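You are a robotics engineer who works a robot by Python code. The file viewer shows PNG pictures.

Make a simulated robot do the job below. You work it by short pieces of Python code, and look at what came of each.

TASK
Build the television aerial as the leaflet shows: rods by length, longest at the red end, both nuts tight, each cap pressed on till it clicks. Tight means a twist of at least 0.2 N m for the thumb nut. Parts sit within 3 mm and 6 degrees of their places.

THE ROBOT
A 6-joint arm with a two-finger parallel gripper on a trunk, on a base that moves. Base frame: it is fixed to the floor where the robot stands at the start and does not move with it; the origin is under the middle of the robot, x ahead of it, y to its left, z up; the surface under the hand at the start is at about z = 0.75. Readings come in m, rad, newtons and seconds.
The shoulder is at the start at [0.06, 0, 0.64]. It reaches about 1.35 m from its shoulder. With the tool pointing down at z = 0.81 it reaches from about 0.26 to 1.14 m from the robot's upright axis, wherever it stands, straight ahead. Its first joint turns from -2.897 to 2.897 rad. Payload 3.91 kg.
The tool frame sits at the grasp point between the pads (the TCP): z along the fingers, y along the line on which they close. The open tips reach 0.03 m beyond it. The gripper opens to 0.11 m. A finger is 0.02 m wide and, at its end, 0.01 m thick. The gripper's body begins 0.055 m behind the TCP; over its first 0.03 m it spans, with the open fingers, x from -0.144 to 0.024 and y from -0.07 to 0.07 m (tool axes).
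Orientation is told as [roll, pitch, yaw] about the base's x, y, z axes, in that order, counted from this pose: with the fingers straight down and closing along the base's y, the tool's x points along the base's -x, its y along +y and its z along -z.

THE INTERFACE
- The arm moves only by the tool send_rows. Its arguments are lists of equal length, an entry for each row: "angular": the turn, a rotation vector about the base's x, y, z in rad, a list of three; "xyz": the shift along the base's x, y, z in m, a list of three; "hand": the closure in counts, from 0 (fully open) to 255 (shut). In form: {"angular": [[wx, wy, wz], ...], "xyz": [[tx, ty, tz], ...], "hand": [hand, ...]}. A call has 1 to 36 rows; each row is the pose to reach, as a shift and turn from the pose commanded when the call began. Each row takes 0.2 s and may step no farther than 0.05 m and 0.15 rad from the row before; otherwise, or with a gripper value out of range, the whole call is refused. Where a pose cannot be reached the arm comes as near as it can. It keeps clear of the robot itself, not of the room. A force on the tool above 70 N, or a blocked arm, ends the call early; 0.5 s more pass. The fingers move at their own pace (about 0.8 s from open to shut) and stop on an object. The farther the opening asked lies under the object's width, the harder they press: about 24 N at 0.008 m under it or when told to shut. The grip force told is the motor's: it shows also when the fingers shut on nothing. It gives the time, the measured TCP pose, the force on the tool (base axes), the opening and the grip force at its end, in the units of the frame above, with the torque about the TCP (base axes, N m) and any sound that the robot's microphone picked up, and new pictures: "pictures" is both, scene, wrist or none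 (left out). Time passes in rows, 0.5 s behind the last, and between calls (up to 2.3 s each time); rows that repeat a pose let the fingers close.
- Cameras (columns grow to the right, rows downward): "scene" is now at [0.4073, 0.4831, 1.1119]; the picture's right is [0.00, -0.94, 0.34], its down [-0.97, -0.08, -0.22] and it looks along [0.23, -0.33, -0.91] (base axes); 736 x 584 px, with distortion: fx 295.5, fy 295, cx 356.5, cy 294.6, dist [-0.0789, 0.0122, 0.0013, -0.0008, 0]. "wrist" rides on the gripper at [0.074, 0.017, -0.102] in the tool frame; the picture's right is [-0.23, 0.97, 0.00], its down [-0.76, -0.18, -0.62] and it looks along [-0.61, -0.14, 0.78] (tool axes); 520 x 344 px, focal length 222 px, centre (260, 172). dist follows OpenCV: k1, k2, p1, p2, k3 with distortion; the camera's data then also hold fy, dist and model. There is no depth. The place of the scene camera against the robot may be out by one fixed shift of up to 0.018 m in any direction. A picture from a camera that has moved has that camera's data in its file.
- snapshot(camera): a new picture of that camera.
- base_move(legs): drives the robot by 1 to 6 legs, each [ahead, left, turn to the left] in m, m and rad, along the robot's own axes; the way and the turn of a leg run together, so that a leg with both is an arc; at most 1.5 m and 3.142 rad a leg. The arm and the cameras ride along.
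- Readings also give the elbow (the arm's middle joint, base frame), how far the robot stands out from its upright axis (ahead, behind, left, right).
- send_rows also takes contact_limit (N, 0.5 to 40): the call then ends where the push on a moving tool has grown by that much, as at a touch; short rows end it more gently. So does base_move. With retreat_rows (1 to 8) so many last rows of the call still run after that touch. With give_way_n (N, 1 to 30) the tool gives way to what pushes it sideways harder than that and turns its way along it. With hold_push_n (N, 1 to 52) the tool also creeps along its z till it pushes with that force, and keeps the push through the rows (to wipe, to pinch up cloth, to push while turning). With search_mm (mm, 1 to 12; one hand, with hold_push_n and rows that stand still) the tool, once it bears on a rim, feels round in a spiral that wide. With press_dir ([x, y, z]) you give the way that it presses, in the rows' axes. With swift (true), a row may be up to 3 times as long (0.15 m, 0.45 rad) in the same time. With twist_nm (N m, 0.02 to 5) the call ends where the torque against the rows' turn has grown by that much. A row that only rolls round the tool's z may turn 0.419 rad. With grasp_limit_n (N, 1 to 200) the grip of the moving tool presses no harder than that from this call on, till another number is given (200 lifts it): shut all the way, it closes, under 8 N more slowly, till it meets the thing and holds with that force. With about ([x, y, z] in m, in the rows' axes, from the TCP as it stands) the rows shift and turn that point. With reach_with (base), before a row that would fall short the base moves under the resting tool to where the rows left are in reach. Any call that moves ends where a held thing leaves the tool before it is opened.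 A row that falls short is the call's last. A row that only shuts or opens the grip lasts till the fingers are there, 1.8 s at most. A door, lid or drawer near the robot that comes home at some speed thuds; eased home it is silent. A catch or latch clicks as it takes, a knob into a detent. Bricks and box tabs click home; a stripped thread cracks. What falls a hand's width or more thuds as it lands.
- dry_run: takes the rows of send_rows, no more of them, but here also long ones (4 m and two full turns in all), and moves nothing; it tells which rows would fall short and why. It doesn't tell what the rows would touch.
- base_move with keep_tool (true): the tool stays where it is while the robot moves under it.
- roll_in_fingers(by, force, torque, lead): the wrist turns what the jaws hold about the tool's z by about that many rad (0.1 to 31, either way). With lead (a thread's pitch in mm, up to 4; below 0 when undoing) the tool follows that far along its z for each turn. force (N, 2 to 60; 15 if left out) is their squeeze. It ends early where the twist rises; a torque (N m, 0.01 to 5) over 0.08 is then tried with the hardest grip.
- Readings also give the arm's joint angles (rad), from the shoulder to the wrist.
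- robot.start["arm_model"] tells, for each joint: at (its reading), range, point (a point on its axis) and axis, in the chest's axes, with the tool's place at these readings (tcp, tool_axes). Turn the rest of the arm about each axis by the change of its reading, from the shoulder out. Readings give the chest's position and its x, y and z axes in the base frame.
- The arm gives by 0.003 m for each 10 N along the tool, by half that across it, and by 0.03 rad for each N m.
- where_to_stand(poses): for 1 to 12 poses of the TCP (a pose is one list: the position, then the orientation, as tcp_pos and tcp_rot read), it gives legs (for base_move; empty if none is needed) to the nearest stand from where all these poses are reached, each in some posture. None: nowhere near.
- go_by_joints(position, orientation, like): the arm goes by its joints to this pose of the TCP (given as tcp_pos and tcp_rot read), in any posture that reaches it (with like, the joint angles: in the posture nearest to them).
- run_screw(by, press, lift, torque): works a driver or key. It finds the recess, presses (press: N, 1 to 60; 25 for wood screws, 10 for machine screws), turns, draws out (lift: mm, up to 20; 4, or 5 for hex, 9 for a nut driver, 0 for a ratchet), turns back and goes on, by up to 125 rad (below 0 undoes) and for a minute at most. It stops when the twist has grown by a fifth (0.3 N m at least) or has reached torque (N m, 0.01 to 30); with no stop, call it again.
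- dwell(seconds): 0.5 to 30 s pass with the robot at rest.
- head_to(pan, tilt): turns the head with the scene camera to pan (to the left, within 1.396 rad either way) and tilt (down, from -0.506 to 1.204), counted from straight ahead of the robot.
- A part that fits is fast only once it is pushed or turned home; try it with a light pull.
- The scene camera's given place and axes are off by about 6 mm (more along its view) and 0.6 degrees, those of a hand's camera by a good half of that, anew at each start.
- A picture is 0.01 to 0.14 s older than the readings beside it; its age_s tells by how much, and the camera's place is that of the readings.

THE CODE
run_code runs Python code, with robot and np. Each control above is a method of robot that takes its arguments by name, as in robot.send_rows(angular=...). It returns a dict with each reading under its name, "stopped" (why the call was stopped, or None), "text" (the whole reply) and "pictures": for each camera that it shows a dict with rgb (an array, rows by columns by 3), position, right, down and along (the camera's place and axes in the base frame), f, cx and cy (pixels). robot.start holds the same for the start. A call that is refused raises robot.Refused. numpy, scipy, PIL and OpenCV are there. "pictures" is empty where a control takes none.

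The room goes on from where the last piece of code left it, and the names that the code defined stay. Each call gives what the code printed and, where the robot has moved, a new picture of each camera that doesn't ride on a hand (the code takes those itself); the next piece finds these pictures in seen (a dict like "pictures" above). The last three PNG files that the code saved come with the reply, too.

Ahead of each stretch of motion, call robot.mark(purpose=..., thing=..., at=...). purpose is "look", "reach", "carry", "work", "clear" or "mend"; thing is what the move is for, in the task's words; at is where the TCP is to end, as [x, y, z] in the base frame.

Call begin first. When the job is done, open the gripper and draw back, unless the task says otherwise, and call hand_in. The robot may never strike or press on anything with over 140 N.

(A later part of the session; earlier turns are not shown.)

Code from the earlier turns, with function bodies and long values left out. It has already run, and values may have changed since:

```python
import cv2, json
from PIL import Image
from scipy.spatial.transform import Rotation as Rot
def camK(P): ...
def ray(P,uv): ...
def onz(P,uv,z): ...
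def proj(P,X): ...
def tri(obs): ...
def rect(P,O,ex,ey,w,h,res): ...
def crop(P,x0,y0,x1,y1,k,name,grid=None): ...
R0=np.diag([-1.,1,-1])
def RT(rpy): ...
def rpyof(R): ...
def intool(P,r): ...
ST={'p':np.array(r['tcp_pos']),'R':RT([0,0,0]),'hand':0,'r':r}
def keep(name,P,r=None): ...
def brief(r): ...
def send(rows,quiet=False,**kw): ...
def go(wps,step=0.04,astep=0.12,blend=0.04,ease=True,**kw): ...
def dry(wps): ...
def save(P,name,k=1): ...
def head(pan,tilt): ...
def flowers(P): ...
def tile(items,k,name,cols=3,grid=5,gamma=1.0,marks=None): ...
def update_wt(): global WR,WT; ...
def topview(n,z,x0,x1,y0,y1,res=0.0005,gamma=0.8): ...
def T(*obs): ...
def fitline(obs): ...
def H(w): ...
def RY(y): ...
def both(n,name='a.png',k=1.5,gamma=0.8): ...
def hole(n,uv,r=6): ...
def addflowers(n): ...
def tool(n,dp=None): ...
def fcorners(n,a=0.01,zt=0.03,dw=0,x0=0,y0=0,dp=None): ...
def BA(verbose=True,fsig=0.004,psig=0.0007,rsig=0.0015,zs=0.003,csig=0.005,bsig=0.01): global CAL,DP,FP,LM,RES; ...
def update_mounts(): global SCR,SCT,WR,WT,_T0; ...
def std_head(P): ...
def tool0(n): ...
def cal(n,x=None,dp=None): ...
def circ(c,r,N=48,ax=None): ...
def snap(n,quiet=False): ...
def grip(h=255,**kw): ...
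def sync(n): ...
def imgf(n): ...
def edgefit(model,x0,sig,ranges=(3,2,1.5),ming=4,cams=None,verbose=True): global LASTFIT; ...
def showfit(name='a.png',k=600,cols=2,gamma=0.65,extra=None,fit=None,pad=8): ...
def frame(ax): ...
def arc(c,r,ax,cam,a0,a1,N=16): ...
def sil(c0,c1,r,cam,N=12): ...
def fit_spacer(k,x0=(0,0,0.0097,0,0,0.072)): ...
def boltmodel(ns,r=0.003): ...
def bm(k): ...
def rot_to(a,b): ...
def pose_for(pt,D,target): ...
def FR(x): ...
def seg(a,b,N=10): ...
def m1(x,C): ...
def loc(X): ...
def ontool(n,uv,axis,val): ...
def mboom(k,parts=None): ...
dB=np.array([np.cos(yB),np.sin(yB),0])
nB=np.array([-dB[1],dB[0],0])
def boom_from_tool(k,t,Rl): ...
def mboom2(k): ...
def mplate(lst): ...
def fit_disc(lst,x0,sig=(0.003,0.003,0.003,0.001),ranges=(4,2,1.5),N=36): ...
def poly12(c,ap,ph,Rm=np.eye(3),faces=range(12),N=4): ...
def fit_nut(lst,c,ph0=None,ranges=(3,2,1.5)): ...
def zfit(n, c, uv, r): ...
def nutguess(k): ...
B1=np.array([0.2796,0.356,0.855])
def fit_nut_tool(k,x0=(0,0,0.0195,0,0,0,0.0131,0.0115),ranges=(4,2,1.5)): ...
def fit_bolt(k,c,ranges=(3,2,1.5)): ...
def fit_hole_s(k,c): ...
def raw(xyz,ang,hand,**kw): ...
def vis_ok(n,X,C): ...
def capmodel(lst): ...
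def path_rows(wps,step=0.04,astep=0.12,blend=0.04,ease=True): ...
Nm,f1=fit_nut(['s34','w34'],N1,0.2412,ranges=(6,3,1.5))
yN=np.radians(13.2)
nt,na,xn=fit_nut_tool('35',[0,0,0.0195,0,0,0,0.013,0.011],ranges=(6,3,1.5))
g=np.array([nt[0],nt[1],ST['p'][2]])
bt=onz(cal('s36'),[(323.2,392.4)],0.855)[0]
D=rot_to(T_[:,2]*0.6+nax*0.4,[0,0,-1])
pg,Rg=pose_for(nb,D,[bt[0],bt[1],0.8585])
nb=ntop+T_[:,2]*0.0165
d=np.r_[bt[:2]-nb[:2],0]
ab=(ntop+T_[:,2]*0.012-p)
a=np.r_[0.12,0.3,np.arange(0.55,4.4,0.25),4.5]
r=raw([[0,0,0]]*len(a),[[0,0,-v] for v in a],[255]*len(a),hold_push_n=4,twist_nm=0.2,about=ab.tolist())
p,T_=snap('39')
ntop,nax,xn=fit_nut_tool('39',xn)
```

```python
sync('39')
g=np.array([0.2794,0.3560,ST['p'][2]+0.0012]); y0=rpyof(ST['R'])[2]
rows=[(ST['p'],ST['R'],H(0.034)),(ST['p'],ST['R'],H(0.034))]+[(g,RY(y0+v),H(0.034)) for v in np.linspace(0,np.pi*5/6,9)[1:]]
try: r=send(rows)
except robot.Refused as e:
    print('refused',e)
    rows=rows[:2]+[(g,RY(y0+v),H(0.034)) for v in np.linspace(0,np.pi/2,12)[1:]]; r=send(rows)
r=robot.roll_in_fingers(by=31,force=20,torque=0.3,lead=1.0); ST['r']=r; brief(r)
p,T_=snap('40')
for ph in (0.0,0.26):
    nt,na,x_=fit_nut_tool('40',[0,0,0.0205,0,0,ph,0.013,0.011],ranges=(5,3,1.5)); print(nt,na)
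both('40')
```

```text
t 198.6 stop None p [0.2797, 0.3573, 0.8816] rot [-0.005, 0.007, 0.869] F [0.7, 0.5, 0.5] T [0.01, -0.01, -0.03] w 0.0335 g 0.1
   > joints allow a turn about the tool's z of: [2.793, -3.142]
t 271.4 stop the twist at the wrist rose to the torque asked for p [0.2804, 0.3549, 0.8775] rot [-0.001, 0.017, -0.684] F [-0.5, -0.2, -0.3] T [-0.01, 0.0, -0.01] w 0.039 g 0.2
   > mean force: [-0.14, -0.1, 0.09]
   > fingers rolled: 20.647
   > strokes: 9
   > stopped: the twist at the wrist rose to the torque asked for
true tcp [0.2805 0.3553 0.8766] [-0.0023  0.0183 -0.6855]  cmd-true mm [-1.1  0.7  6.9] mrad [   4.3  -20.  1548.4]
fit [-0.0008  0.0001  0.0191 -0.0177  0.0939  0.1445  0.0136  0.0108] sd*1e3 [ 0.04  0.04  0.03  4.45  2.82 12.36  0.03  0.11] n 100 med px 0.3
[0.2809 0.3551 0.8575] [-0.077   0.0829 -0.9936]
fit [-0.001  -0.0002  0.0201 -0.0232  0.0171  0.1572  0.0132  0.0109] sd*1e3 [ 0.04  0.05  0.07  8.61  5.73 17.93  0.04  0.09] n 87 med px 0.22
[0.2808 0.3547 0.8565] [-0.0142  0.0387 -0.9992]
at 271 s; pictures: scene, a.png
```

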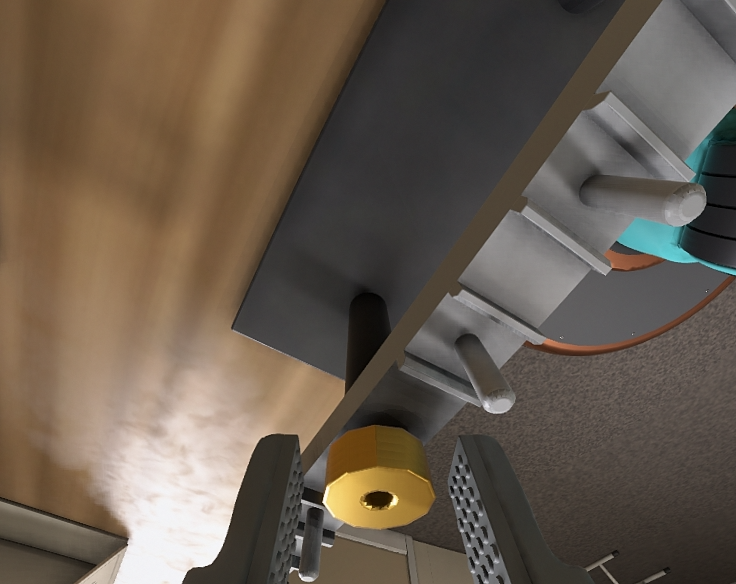

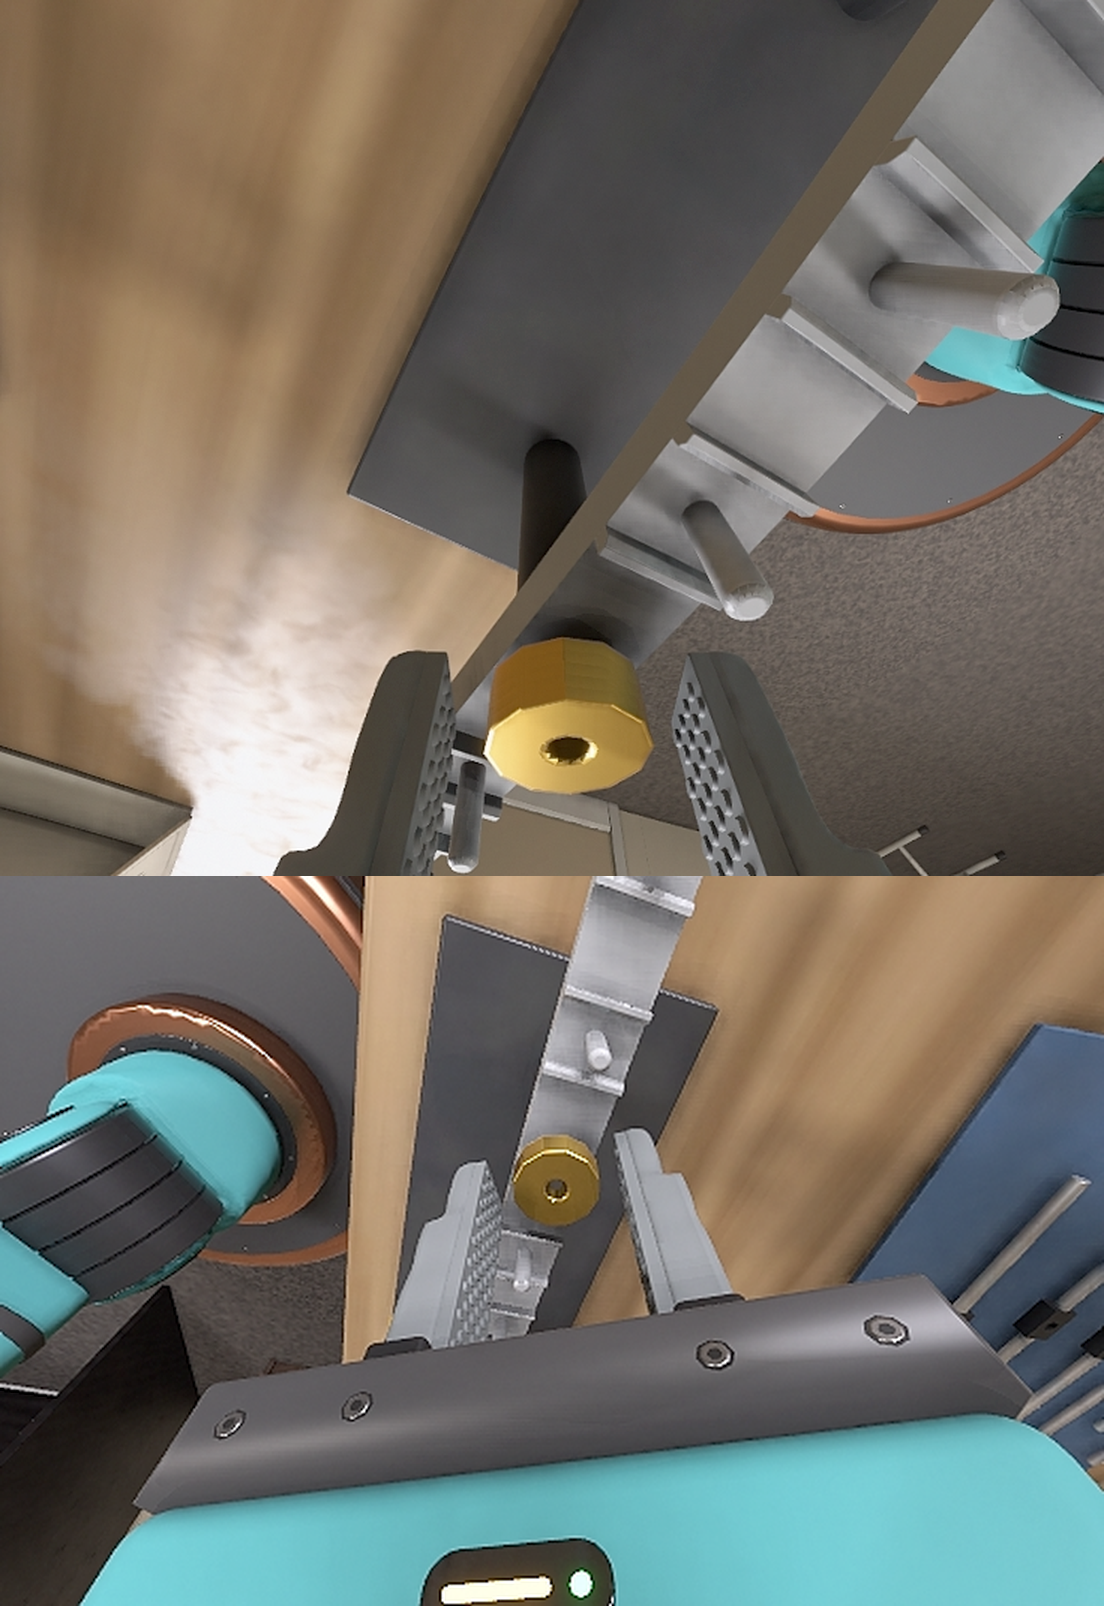

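```python
nt,na,x_=fit_nut_tool('40',[0,0,0.018,0,0,0.2,0.013,0.011],ranges=(4,2,1.5)); print(nt,na); showfit('b.png',gamma=0.9,k=400)
ends={'h1':('s6',(110,79.5),(49.5,395)),'h2':('s6',(142.5,173),(95,375)),'h3':('s6',(203,165.5),(130,411.5)),'h4':('s0',(389,140.5),(180,189)),'h5':('s6',(335.5,231.5),(219,466.5)),'h6':('s6',(396.5,283),(290.5,468)),'h7':('w6',(218.5,153.5),(313,169))}
ROD={}
for k,(n,a_,b_) in ends.items():
    E=onz(cal(n),[a_,b_],0.765); d=E[0]-E[1]; ROD[k]=dict(c=LM[k].copy(),yaw=np.arctan2(d[1],d[0]),L=np.linalg.norm(d))
    print(k,LM[k],'L',round(ROD[k]['L']*1000),'yaw',round(ROD[k]['yaw'],3),'mid-hub',np.round((E.mean(0)-LM[k])[:2]*1000,1))
# hub size
def hubmodel(lst,rodspan=(0.014,0.05)):
    def model(x,C):
        O,R=FR(x); a,b,hr=x[6:9]; W=lambda q:O+np.array(q)@R.T; o=[]
        for n in lst:
            o+=[(n,W(seg([-a*.8,s_*b,0],[a*.8,s_*b,0],8))) for s_ in(1,-1)]+[(n,W(seg([s_*a,-b*.8,0],[s_*a,b*.8,0],8))) for s_ in(1,-1)]+[(n,W(circ([0,0,0],hr,20)))]
        return o
    return model
xh=edgefit(hubmodel(['s23']),[*LM['h7'],0,0,0.505,0.011,0.008,0.0036],[0.002,0.002,0.0002,0.001,0.001,0.05,0.003,0.003,0.001],ranges=(10,6,3,1.5)); f1=LASTFIT
O,R=FR(xh)
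showfit('a.png',k=700,cols=1,gamma=0.6,pad=25,extra=[O+np.array([[sx*xh[6],sy*xh[7],-0.012] for sx in(1,-1) for sy in(1,-1)])@R.T])
```

```text
fit [ 0.0005 -0.      0.0179  0.0008 -0.0209  0.1822  0.0129  0.0112] sd*1e3 [0.04 0.03 0.03 2.72 1.94 9.27 0.03 0.04] n 138 med px 0.22
[0.2799 0.3558 0.8588] [ 0.0001 -0.004  -1.    ]
h1 [0.8026 0.5116 0.7705] L 301 yaw -1.062 mid-hub [-0.  2.]
h2 [0.7668 0.4918 0.7705] L 199 yaw -1.06 mid-hub [-0.6  2.1]
h3 [0.7309 0.4718 0.7706] L 250 yaw -1.06 mid-hub [-0.9  2.5]
h4 [0.6951 0.4519 0.7706] L 323 yaw -1.07 mid-hub [ 1.7 -2. ]
h5 [0.6334 0.4314 0.7708] L 275 yaw -1.079 mid-hub [-1.8  2.4]
h6 [0.5829 0.3908 0.7709] L 225 yaw -1.054 mid-hub [-2.6  2.3]
h7 [0.7762 0.2072 0.7708] L 171 yaw -2.625 mid-hub [ 1.1 -0.7]
fit [0.7763 0.2072 0.7708 0.0001 0.     0.5025 0.0129 0.0078 0.0038] sd*1e3 [0.21 0.04 0.2  1.   1.   3.6  0.05 0.04 0.03] n 58 med px 0.12
at 271 s; pictures: b.png, a.png
```

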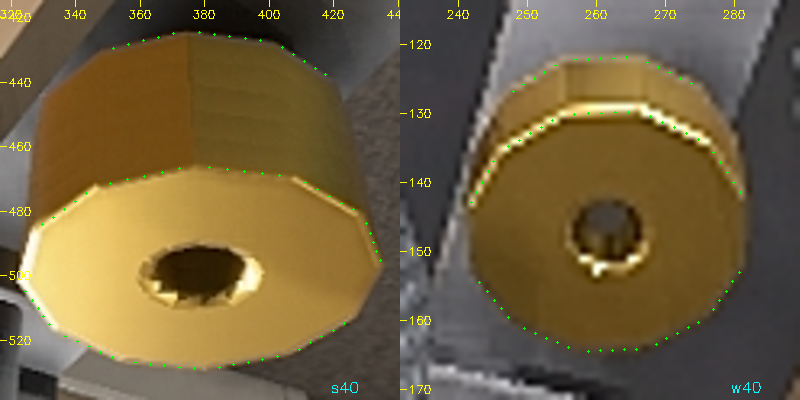

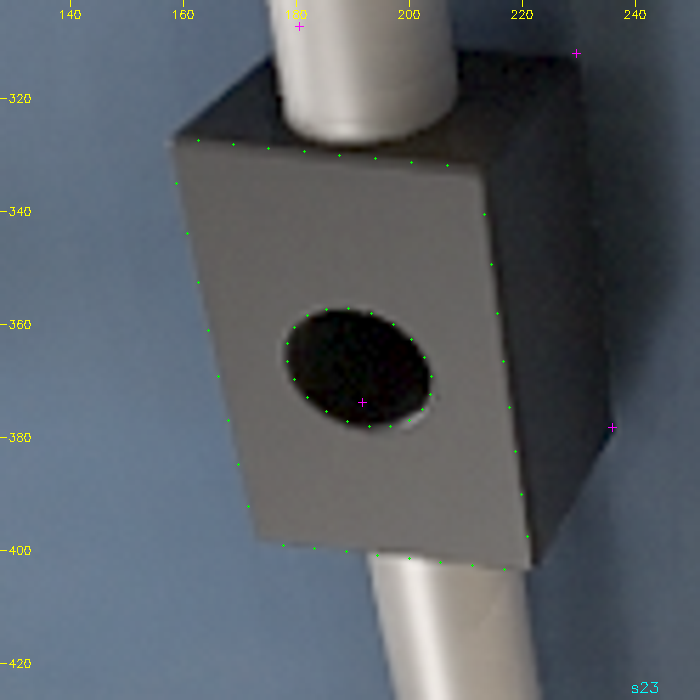

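```python
ZB=0.8426; Z=np.array([0,0,1.])
def pegcurves(n,b,C,r=0.0025,h=0.018,rt=0.0015,tip=True):
    cp=C(n)['position']; o=[(n,l) for l in sil(b+[0,0,0.001],b+[0,0,h-0.004],r,cp,8)]+[(n,arc(b,r,Z,cp,-60,60,8))]
    if tip: o+=[(n,arc(b+[0,0,h],rt,Z,cp,130,230,6))]
    return o
def boomxy(x,s_): return np.array([x[0]+s_*np.cos(x[2]),x[1]+s_*np.sin(x[2]),ZB])
vis={'s40':[-0.04,0,-0.12],'w40':[-0.12],'s38':[-0.12,-0.16],'s36':[-0.12,-0.16],'s39':[-0.04,0],'s33':[0.04,0],'w33':[0.12,0.16,0.04],'s32':[0.12,0.16],'w31':[0.04,0,-0.04],'s29':[0.04,0]}
res_={}
its=[]
for n,ss in vis.items():
    for s_ in ss:
        b0=boomxy([0.3088,0.2815,-1.2],s_)
        x=edgefit(lambda x,C:pegcurves(n,np.array([x[0],x[1],ZB]),C,tip=False),b0[:2],[0.002,0.002],ranges=(5,3,1.5),verbose=False)
        dd=np.r_[x-b0[:2],0]; print(n,s_,'along,across mm',np.round([dd@dB*1000,dd@nB*1000],1))
        U=np.vstack([u for m,u in LASTFIT]); uv=proj(cal(n),b0+[0,0,0.009])[0]; its.append((n,*uv,int(np.ptp(U,axis=0).max()*0.5+16),[U,proj(cal(n),circ([*x,ZB+0.018],0.0015))]))
tile(its,260,'a.png',7,gamma=0.9)
print('red',T(('s32',(654,109)),('w33',(107,61))))
tile([('s32',690,120,50),('w33',92,80,36),('s33',580,540,40),('w31',385,178,24)],450,'c.png',4,gamma=0.8)
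```

```text
s40 -0.04 along,across mm [-0.2 -0.4]
s40 0 along,across mm [-0.3 -0.2]
s40 -0.12 along,across mm [-0.1 -0.5]
w40 -0.12 along,across mm [-0.9 -1. ]
s38 -0.12 along,across mm [-1.1 -1.5]
s38 -0.16 along,across mm [ 0.1 -0.7]
s36 -0.12 along,across mm [-0.7 -1. ]
s36 -0.16 along,across mm [ 0.5 -0.3]
s39 -0.04 along,across mm [-0.5 -1.1]
s39 0 along,across mm [-0.6  0.2]
s33 0.04 along,across mm [-0.4 -0.6]
s33 0 along,across mm [-0.7 -0.5]
w33 0.12 along,across mm [-0.9  0.4]
w33 0.16 along,across mm [-1.8  0.5]
w33 0.04 along,across mm [3.6 2.9]
s32 0.12 along,across mm [-0.3 -0.4]
s32 0.16 along,across mm [0.  0.4]
w31 0.04 along,across mm [ 0.3 -0.5]
w31 0 along,across mm [ 0.2 -0.5]
w31 -0.04 along,across mm [-0.2 -0.4]
s29 0.04 along,across mm [-1.  -0.8]
s29 0 along,across mm [-0.2 -1.3]
[0.3759 0.0983 0.8167] [array([-11.3,  10. ]), array([-5.3,  0. ])]
red [0.3759 0.0983 0.8167]
at 271 s; pictures: a.png, c.png
```

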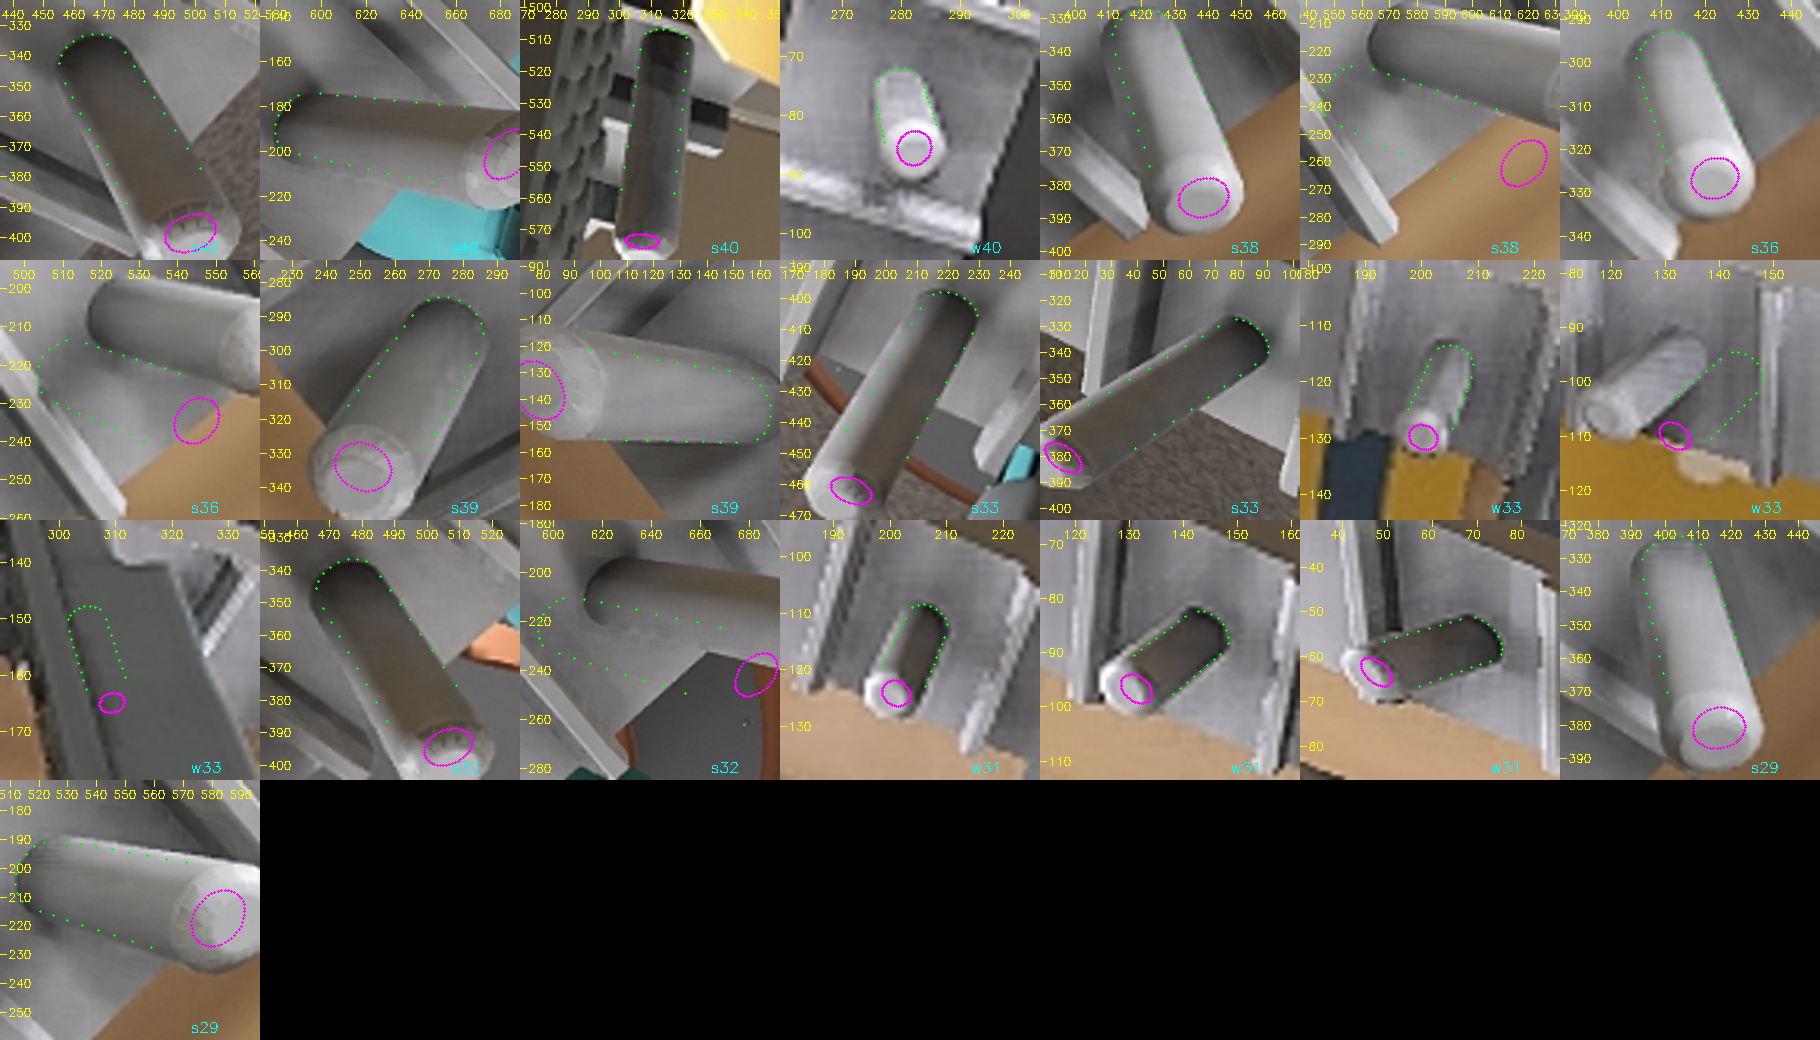

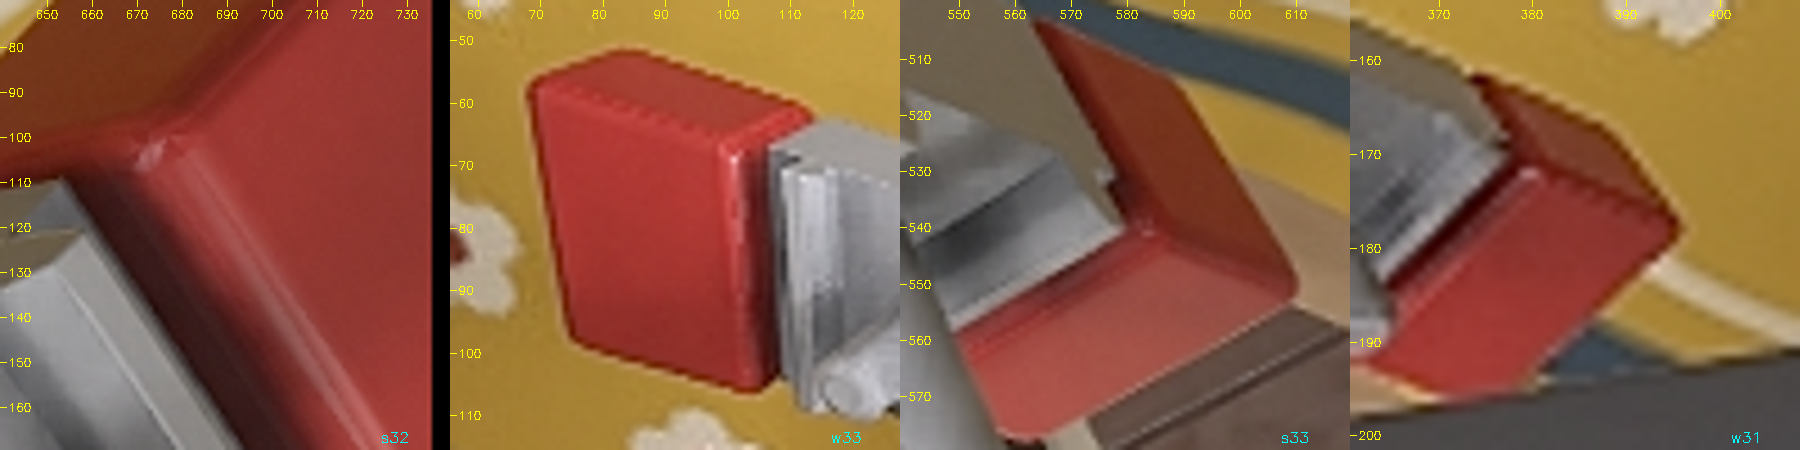

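```python
X=T(('s32',(673,104)),('s33',(583,540.5)),('w31',(379.5,172))); dd=X-[0.3088,0.2815,ZB]; print('red corner',np.round([dd@dB*1000,dd@nB*1000,dd[2]*1000],1))
vis={'s40':[-0.04,0,-0.12],'w40':[-0.12],'s38':[-0.12,-0.165],'s36':[-0.12,-0.165],'s39':[-0.04,0],'s33':[0.04,0],'w33':[0.12,0.165],'s32':[0.12,0.165],'w31':[0.04,0,-0.04]}
def allpegs(x,C):
    return [c for n,ss in vis.items() for s_ in ss for c in pegcurves(n,boomxy(x,s_ if abs(s_)<0.15 else np.sign(s_)*x[3])+[0,0,x[4]],C,r=x[5],tip=False)]
xB=edgefit(allpegs,[0.3084,0.2817,-1.2,0.165,0,0.0025],[0.002,0.002,0.01,0.002,0.001,0.0005],ranges=(4,3,2))
for s_,n,uv in [(-0.12,'s38',(438.7,384.3)),(-0.12,'s36',(423,327)),(-0.04,'s39',(250.3,334)),(-0.04,'s40',(499,402))]:
    b=boomxy(xB,s_); c,v=ray(cal(n),[uv]); v=v[0]; t=((b-c)[:2]@v[:2])/(v[:2]@v[:2]); print('peg height',(c+v*t)[2]-ZB)
```

```text
[0.3843 0.1166 0.8457] [array([2.4, 0.6]), array([ 0.4, -0.4]), array([-0.1, -0.3])]
red corner [181.1  10.1   3.1]
fit [ 0.308   0.2818 -1.1957  0.165   0.0002  0.0029] sd*1e3 [0.02 0.01 0.19 0.03 0.03 0.01] n 429 med px 0.59
peg height 0.017545658013610854
peg height 0.018421763182457473
peg height 0.017682595851455818
peg height 0.018225349196382412
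at 271 s; pictures: none, as the robot has not moved
```

```python
BO=np.array([0.3082,0.2817,-1.197]); dB=np.array([np.cos(BO[2]),np.sin(BO[2]),0]); nB=np.array([-dB[1],dB[0],0])
PEG=[0.165,0.12,0.04,0,-0.04,-0.12,-0.165]; ORDER=['h4','h1','h5','h3','h6','h2','h7']
def fit_hub(k,x0,held=False,ranges=(6,3,1.5),sig=(0.003,0.003,0.001,0.01,0.02,0.05)):
    def model(x,C):
        O,R=FR(x); a,b=0.0129,0.0079; W=lambda q:O+np.array(q)@R.T; o=[]
        for n,sg in(('s'+k,1),('w'+k,-1)):
            cp=C(n)['position']
            o+=[(n,W(circ([0,0,0],0.0038,20)))]
            o+=[(n,W(seg([sg*a,-b*.7,0],[sg*a,b*.7,0],6)))]
            o+=[(n,W(seg([-sg*a,s_*b*.6,0],[-sg*a,s_*b*.9,0],3))) for s_ in (1,-1)]
            if not held: o+=[(n,W(seg([-a*.8,s_*b,0],[a*.8,s_*b,0],8))) for s_ in(1,-1)]
            o+=[(n,l) for l in sil(W([sg*0.02,0,-0.006]),W([sg*0.07,0,-0.006]),0.004,cp,8)]
        return o
    return edgefit(model,x0,sig,ranges=ranges)
def hover_rod(i,k,pre):
    h=ORDER[i]; c=ROD[h]['c']; y=ROD[h]['yaw']
    robot.mark(purpose='reach',thing='rod %d of 7 (by length)'%(i+1),at=[c[0],c[1],0.7925])
    d=c[:2]-ST['p'][:2]; d/=np.linalg.norm(d)
    r=go(pre+[([c[0]-0.04*d[0],c[1]-0.04*d[1],0.865],RY(y)),([c[0],c[1],0.8135],RY(y),H(0.028))],step=0.045,astep=0.135,blend=0.025)
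    p,T_=snap(k); x=fit_hub(k,[c[0],c[1],0.7708,0,0,y]); print('hub in tool',np.round(T_.T@(x[:3]-p)*1000,1),'moved',np.round((x[:2]-c[:2])*1000,1))
    showfit('a.png',k=500,gamma=0.7); return x
for h in ROD: ROD[h]['yaw']=-1.065
ROD['h7']['yaw']=0.503
sync('40'); ST['hand']=H(0.039); g=ST['p'].copy()
robot.mark(purpose='clear',thing='second thumb nut',at=[g[0],g[1],0.915])
xh=hover_rod(0,'41',[([g[0],g[1],0.915],),([0.38,0.38,0.915],RY(-0.8))])
```

```text
t 274.4 stop None p [0.696, 0.4532, 0.8126] rot [0.005, -0.008, -1.065] F [-0.6, 0.3, -1.3] T [0.01, -0.01, 0.01] w 0.0279 g 0.1
   > joints allow a turn about the tool's z of: [1.222, -4.712]
true tcp [0.696  0.4531 0.8123] [ 0.0054 -0.007  -1.0668]  cmd-true mm [-0.9 -1.2  1.2] mrad [3.6 8.1 1.8]
fit [ 0.6957  0.4515  0.7701 -0.005  -0.0191 -1.0625] sd*1e3 [0.04 0.05 0.06 4.86 2.75 0.58] n 133 med px 0.23
hub in tool [-0.9 -1.3 42.2] moved [ 0.6 -0.4]
at 274 s; pictures: scene, a.png
```

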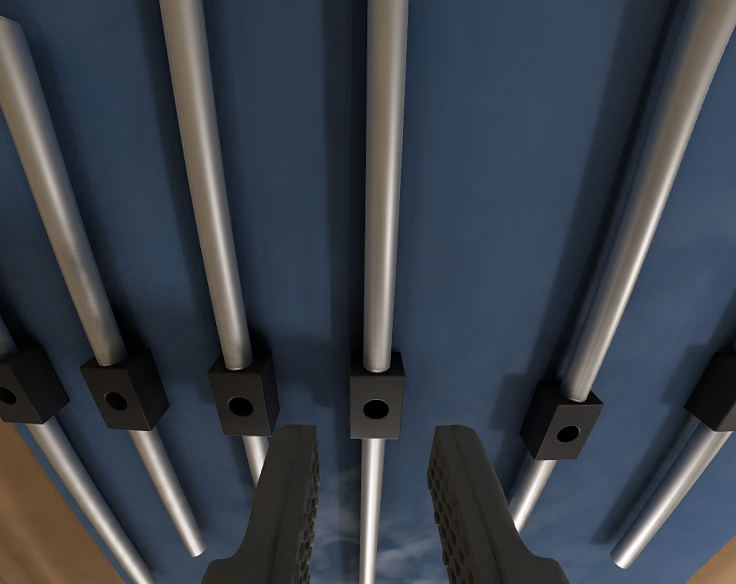

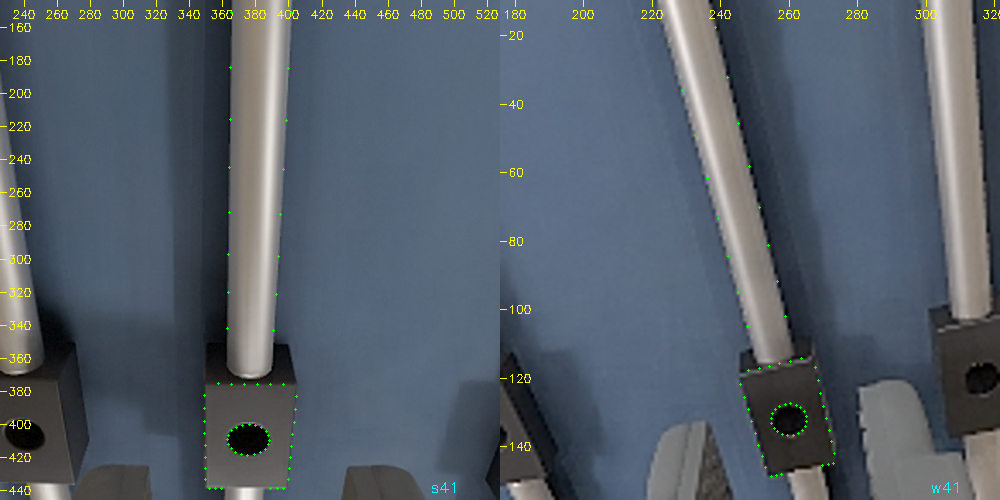

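```python
def rodr(x,C):
    O,R=FR([xh[0],xh[1],xh[2],0,0,xh[5]]); W=lambda q:O+np.array(q)@R.T
    return [(n,l) for n,sg in(('s41',1),('w41',-1)) for l in sil(W([sg*0.02,x[2],x[1]]),W([sg*0.09,x[2],x[1]]),x[0],C(n)['position'],12)]
RR=edgefit(rodr,[0.004,-0.006,0],[0.001,0.0003,0.001],ranges=(2,1.5))
def fit_hub(k,x0,held=False,ranges=(6,3,1.5),sig=(0.003,0.003,0.001,0.01,0.01,0.05)):
    def model(x,C):
        O,R=FR(x); a,b=0.0129,0.0079; W=lambda q:O+np.array(q)@R.T; o=[]
        for n,sg in(('s'+k,1),('w'+k,-1)):
            cp=C(n)['position']
            o+=[(n,W(circ([0,0,0],0.0038,20)))]
            o+=[(n,W(seg([sg*a,-b*.7,0],[sg*a,b*.7,0],6)))]
            o+=[(n,W(seg([-sg*a,s_*b*.6,0],[-sg*a,s_*b*.9,0],3))) for s_ in (1,-1)]
            if not held: o+=[(n,W(seg([-a*.8,s_*b,0],[a*.8,s_*b,0],8))) for s_ in(1,-1)]
            o+=[(n,l) for l in sil(W([sg*0.02,0,-0.006]),W([sg*0.07,0,-0.006]),x[6],cp,8)]
        return o
    return edgefit(model,np.r_[x0[:6],RR[0]],np.r_[sig,0.0003],ranges=ranges)[:6]
def keepR(R,y):
    """same lean as R, yaw set to y"""
    return Rot.from_euler('z',y-rpyof(R)[2]).as_matrix()@R
def take_rod(i,k,xh,k2,via=None):
    sync(k); y=xh[5]; Rg=keepR(ST['R'],y) if abs(y-rpyof(ST['R'])[2])>0.015 else ST['R']
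    g=np.array([xh[0],xh[1],xh[2]+0.0215])
    rows=path_rows([(g,Rg)],step=0.012)+[(g,Rg,255)]*3
    r=send(rows)
    assert 0.013<r['gripper_width']<0.0175
    tg=boomxy(BO,PEG[i]); yr=BO[2]+np.pi/2
    robot.mark(purpose='carry',thing='rod %d of 7 (by length)'%(i+1),at=[tg[0],tg[1],0.876])
    d=tg-g; d[2]=0; u=d/np.linalg.norm(d); dy=yr-y
    w1=g+u*0.10; w1[2]=0.88; w2=tg-u*0.05; w2[2]=0.925
    r=go([(g+[0,0,0.04],),(w1,RY(y+dy*0.12)),(w2,RY(yr)),([tg[0],tg[1],0.9015],RY(yr))],step=0.04,astep=0.13,blend=0.02)
    p,T_=snap(k2)
    x=fit_hub(k2,boom_from_tool(k2,[0,0,0.0215],R0),held=True); print('hub in tool',np.round(T_.T@(x[:3]-p)*1000,1),'hub-peg',np.round((x[:3]-tg)*1000,1),'dyaw',x[5]-yr)
    showfit('a.png',k=500,gamma=0.7); return x
def overlay_boom(k,name='b.png'):
    out=[]
    for n,sc in(('s'+k,1.5),('w'+k,1104/520)):
        Q=cal(n); I=np.array(Image.fromarray(Q['rgb']).resize((1104,int(Q['rgb'].shape[0]*sc)),Image.LANCZOS))
        for s_ in PEG:
            b=boomxy(BO,s_); X=np.vstack([circ(b+[0,0,0.018],0.0015,10),arc(b,0.00275,Z,Q['position'],-90,90,7)]+sil(b,b+[0,0,0.015],0.00275,Q['position'],6))
            if ((X-Q['position'])@Q['along']<0.45*np.linalg.norm(X-Q['position'],axis=1)).any(): continue
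            for u in (proj(Q,X)+0.5)*sc-0.5: cv2.circle(I,(int(round(u[0])),int(round(u[1]))),1,(0,255,0),-1)
        out.append(I)
    Image.fromarray(np.vstack([out[0][300:],out[1][:520]])).save(name)
xh=take_rod(0,'41',xh,'42'); overlay_boom('42')
```

```text
fit [ 0.004  -0.0061 -0.0001] sd*1e3 [0.02 0.3  0.03] n 46 med px 0.18
t 276.5 stop None p [0.6947, 0.4522, 0.7925] rot [0.003, -0.008, -1.065] F [0.5, -0.4, 0.8] T [0.01, 0.0, 0.01] w 0.0148 g 24.0
   > mean force: [-0.51, 0.01, 0.27]
   > joints allow a turn about the tool's z of: [1.222, -4.712]
t 280.8 stop None p [0.3673, 0.1256, 0.9028] rot [-0.005, 0.004, 0.371] F [-0.4, 0.2, -0.1] T [-0.05, 0.05, 0.03] w 0.0148 g 24.5
   > joints allow a turn about the tool's z of: [2.967, -2.967]
true tcp [0.3665 0.1267 0.9031] [-0.0057  0.0044  0.3697]  cmd-true mm [ 2.   1.4 -1.6] mrad [ 6.9 -2.1  4.1]
fit [ 0.3668  0.1268  0.8816 -0.025   0.0013  0.375   0.0041] sd*1e3 [0.08 0.04 0.05 4.3  1.99 0.62 0.02] n 95 med px 0.29
hub in tool [-0.4  0.1 21.5] hub-peg [-1.6 -1.3 39. ] dyaw 0.0012447993932580559
at 281 s; pictures: scene, a.png, b.png
```

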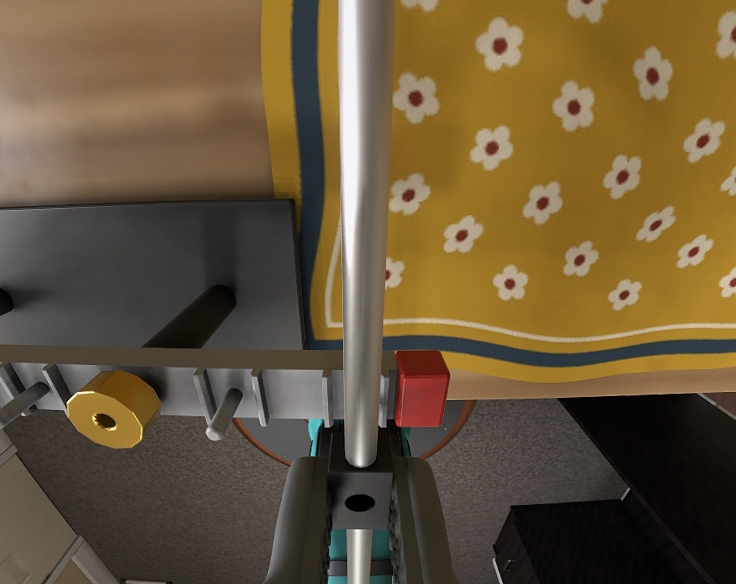

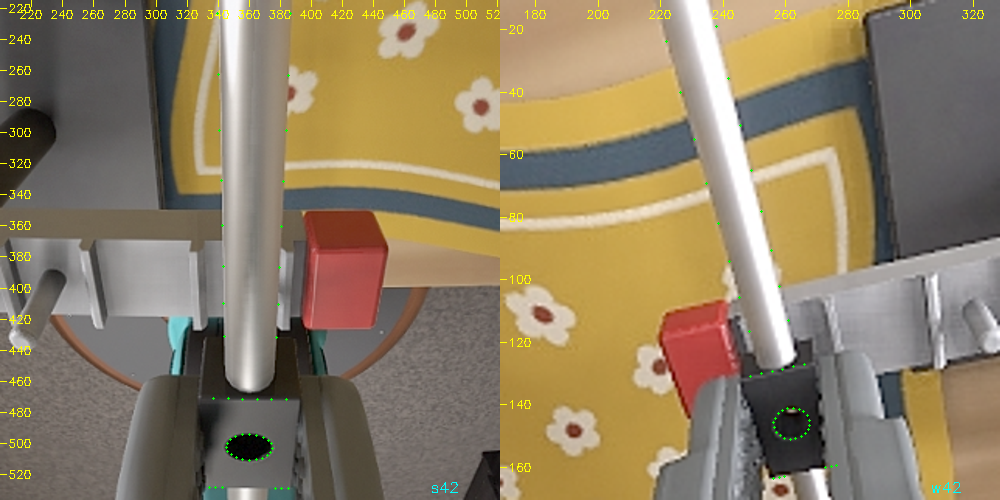

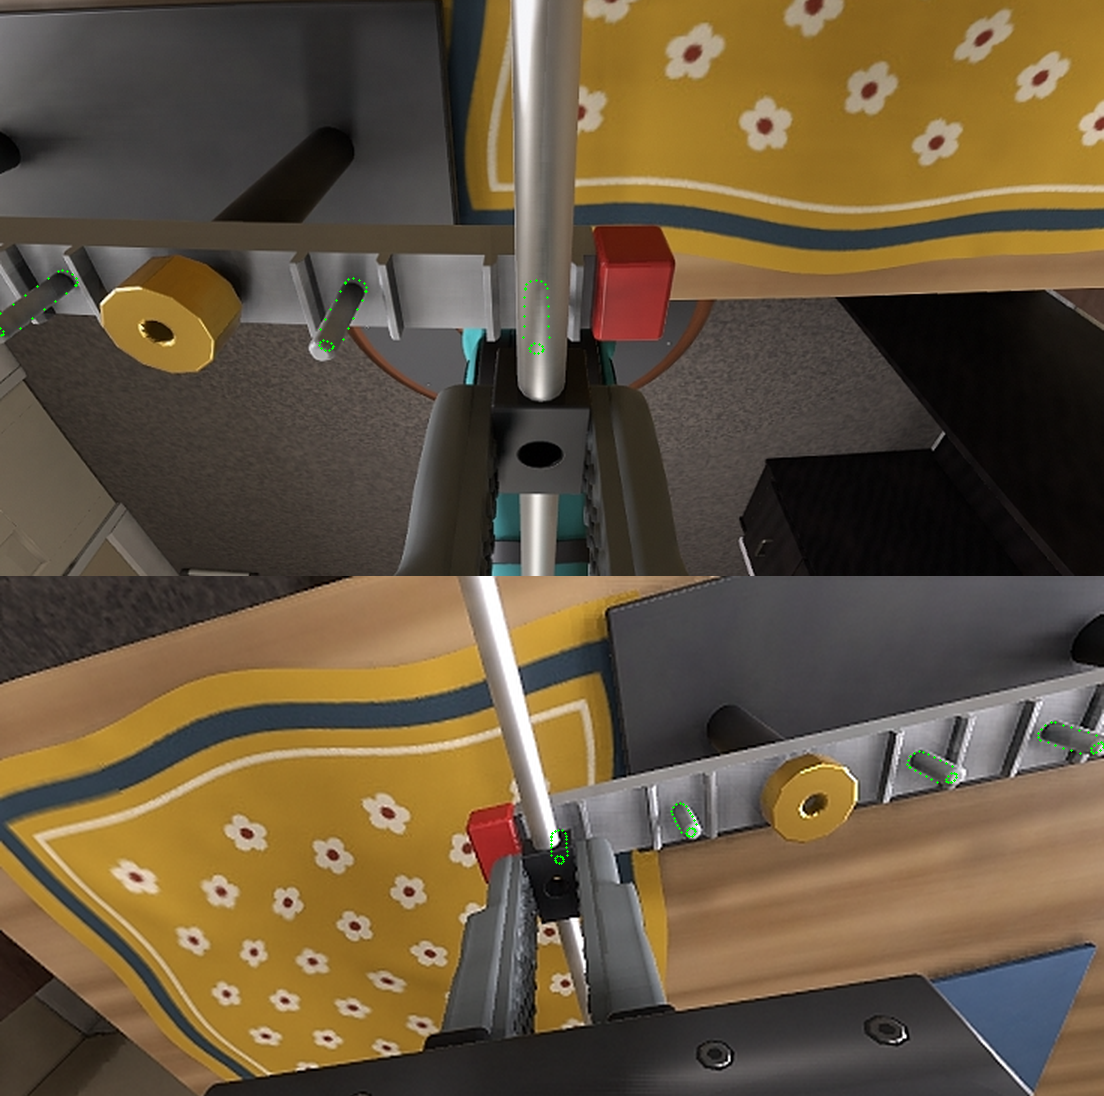

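```python
def pegcurves(n,b,C,r=0.00275,h=0.018):
    cp=C(n)['position']
    return [(n,l) for l in sil(b+[0,0,0.001],b+[0,0,h-0.004],r,cp,8)]+[(n,arc(b,r,Z,cp,-60,60,8))]
def fit_pegs(k,idx,ranges=(5,3,1.5),show='b.png'):
    def model(x,C):
        o=[]
        for n in ('s'+k,'w'+k):
            for j in idx:
                b=boomxy(BO,PEG[j])+x[:3]
                if vis_ok(n,np.array([boomxy(BO,PEG[j]),boomxy(BO,PEG[j])+[0,0,0.012]]),C): o+=pegcurves(n,b,C,r=x[3])
        return o
    x=edgefit(model,[0,0,0,0.00275],[0.001,0.001,0.001,0.0002],ranges=ranges)
    its=[]
    for n in ('s'+k,'w'+k):
        for j in idx:
            b=boomxy(BO,PEG[j])+x[:3]
            if vis_ok(n,np.array([boomxy(BO,PEG[j]),boomxy(BO,PEG[j])+[0,0,0.012]]),cal):
                U=np.vstack([proj(cal(n),X) for m,X in pegcurves(n,b,cal,r=x[3])]); U2=proj(cal(n),circ(b+[0,0,0.018],0.0015,16)); A_=np.vstack([U,U2])
                its.append((n,*((A_.min(0)+A_.max(0))/2),int(np.ptp(A_,axis=0).max()/2+6),[U,U2]))
    tile(its,300,show,max(len(its),1),gamma=0.9); return x[:3]
off=fit_pegs('42',[1,2]); print(np.round([off@dB*1000,off@nB*1000,off[2]*1000],1))
```

```text
fit [-0.0006  0.0003  0.0007  0.0029] sd*1e3 [0.04 0.03 0.06 0.02] n 94 med px 0.19
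[-0.5 -0.4  0.7]
at 281 s; pictures: b.png
```

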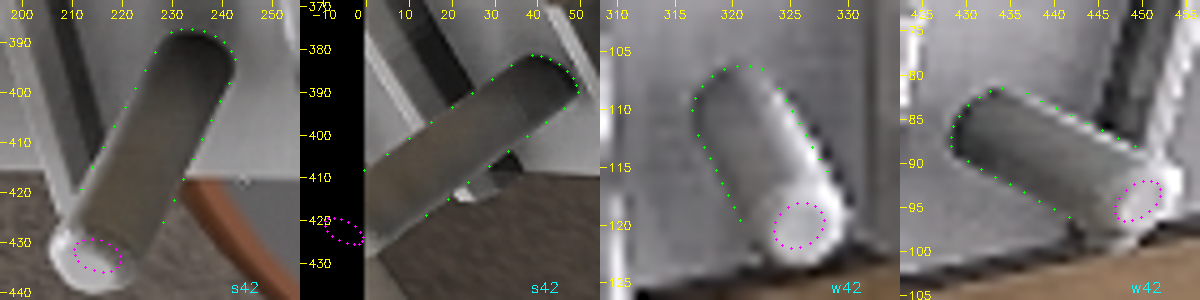

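```python
def set_rod(i,k,xh,off,k2):
    sync(k); tg=boomxy(BO,PEG[i])+off; d=np.r_[tg[:2]-xh[:2],0]; print('corr',np.round(d*1000,1)); assert np.linalg.norm(d)<0.005
    dz=tg[2]+0.012-xh[2]; p0=ST['p']+d; R_=ST['R']
    zs=np.r_[-0.002,-0.005,np.arange(-0.009,dz+0.003,-0.004),dz+0.001,dz-0.0003,dz-0.0016,dz-0.003]
    r=send([(p0+[0,0,z],R_,255) for z in zs],contact_limit=4)
    p,T_=snap(k2)
    x=fit_hub(k2,boom_from_tool(k2,T_.T@(xh[:3]-tool('w'+k)[0]),R0),held=True); print('hub-peg',np.round((x[:3]-tg)*1000,1)); return x
xh2=set_rod(0,'42',xh,off,'43'); both('43')
```

```text
corr [1.  1.6 0. ]
t 283.1 stop stopped in row 9: the force on the tool changed by as much as was asked; the commanded pose now lies on the row's line, as far along as the tool got p [0.3674, 0.1286, 0.8782] rot [-0.006, 0.007, 0.37] F [-1.5, -2.9, -1.8] T [-0.1, 0.08, -0.01] w 0.0148 g 24.0
   > joints allow a turn about the tool's z of: [2.967, -2.967]
   > stopped in row 9: the force on the tool changed by as much as was asked; the commanded pose now lies on the row's line, as far along as the tool got
true tcp [0.3681 0.1291 0.8794] [-0.0063  0.0068  0.3703]  cmd-true mm [-0.7 -0.5 -1.2] mrad [ 1.4 -2.  -0.6]
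fit [ 0.3686  0.1292  0.8579 -0.0245  0.0036  0.3753  0.004 ] sd*1e3 [0.06 0.04 0.04 4.38 2.01 0.54 0.02] n 91 med px 0.27
hub-peg [ 0.7  0.8 14.6]
at 283 s; pictures: scene, a.png
```

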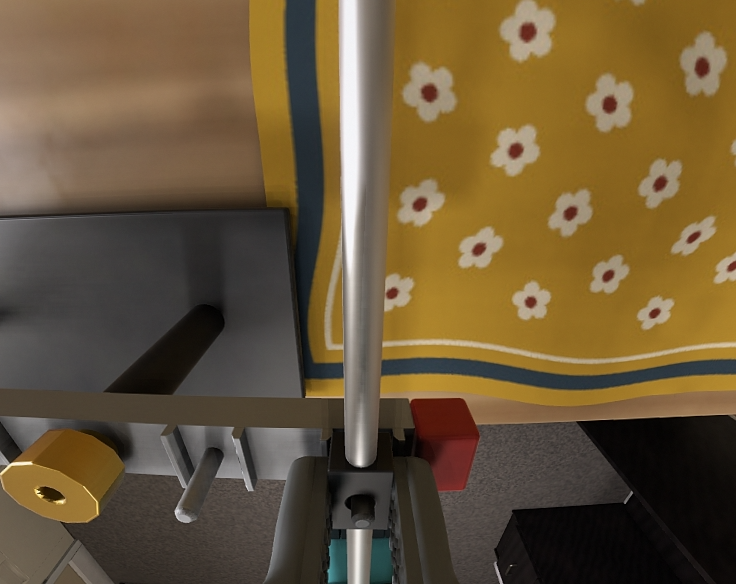

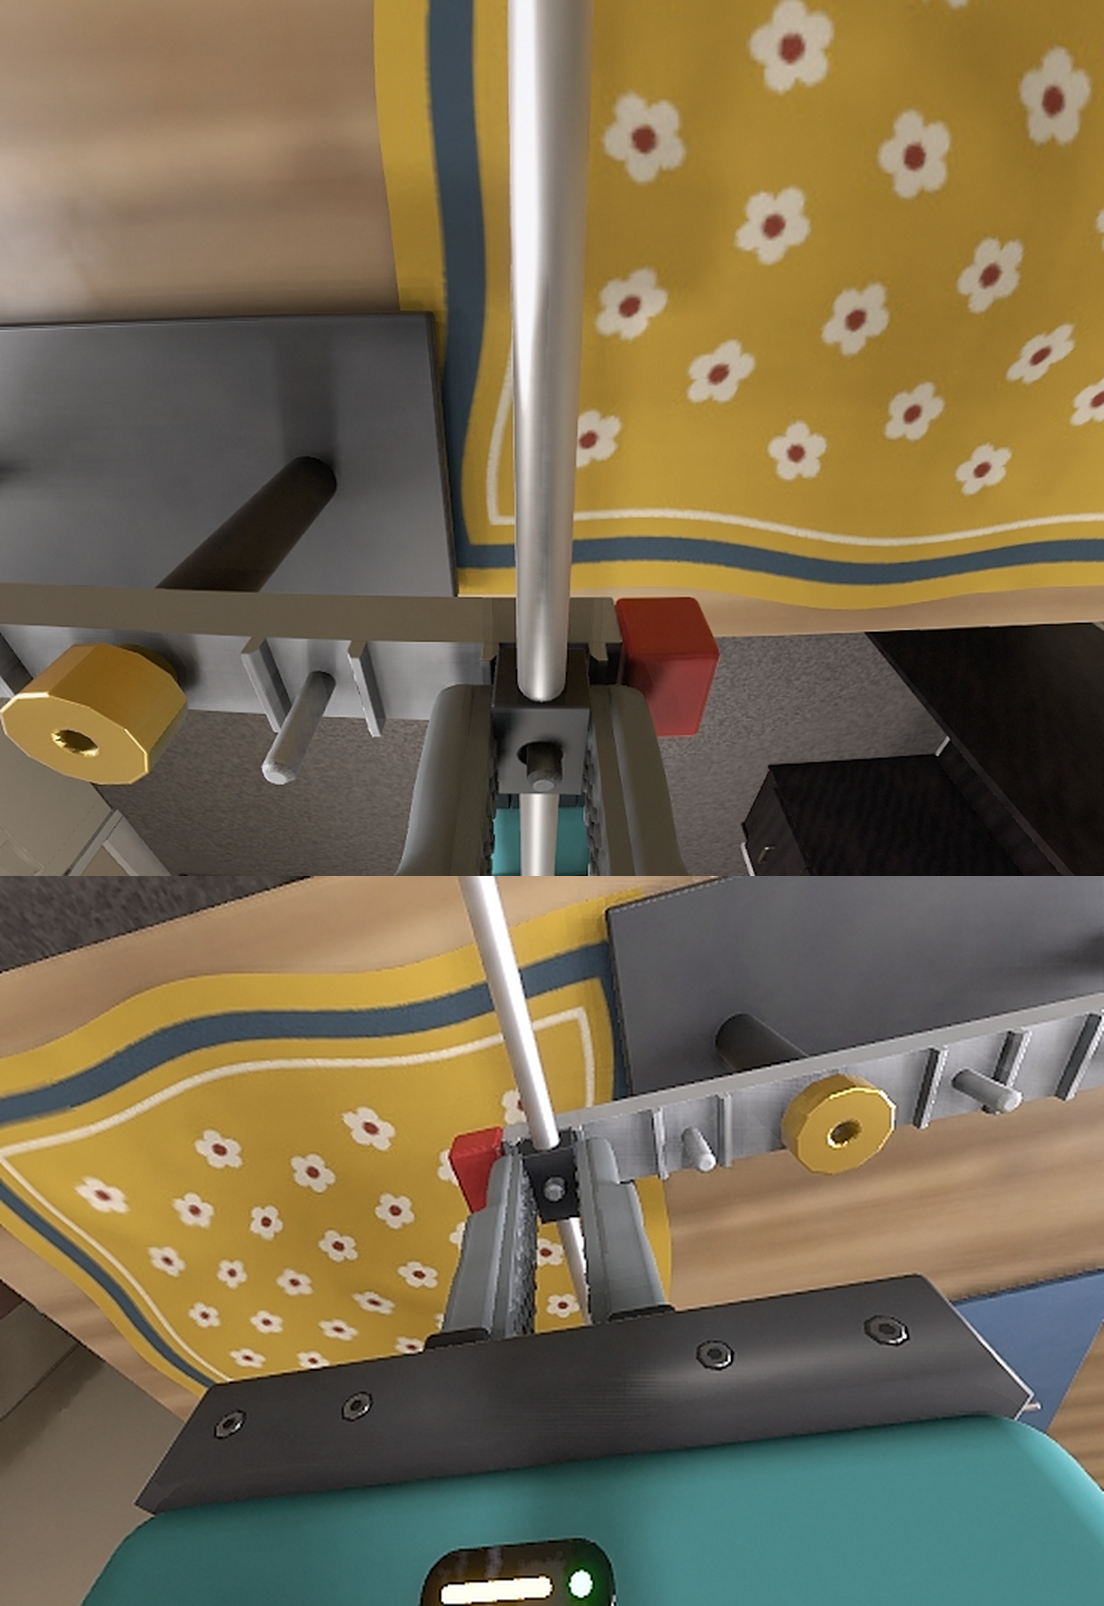

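```python
sync('43'); p0=ST['p']+[-0.0005,-0.0007,0]
r=send([(p0+[0,0,z],ST['R'],255) for z in (-0.001,-0.002,-0.003,-0.004)],contact_limit=6)
p,T_=snap('44'); x=fit_hub('44',boom_from_tool('44',[-0.0004,0,0.0215],R0),held=True); print(np.round((x[:3]-boomxy(BO,PEG[0]))*1000,1))
```

```text
t 284.1 stop None p [0.3673, 0.129, 0.8759] rot [-0.005, 0.004, 0.37] F [-0.1, -0.9, 1.8] T [0.03, -0.02, 0.01] w 0.0148 g 24.0
   > joints allow a turn about the tool's z of: [2.967, -2.967]
true tcp [0.3674 0.1285 0.8771] [-0.0047  0.0035  0.3698]  cmd-true mm [ 0.2 -0.1 -1.7] mrad [-2.7  2.5  0.5]
fit [ 0.3677  0.1285  0.8556 -0.0236  0.0005  0.3748  0.004 ] sd*1e3 [0.07 0.04 0.05 4.25 1.96 0.55 0.02] n 94 med px 0.24
[-0.7  0.5 13. ]
at 284 s; pictures: scene
```

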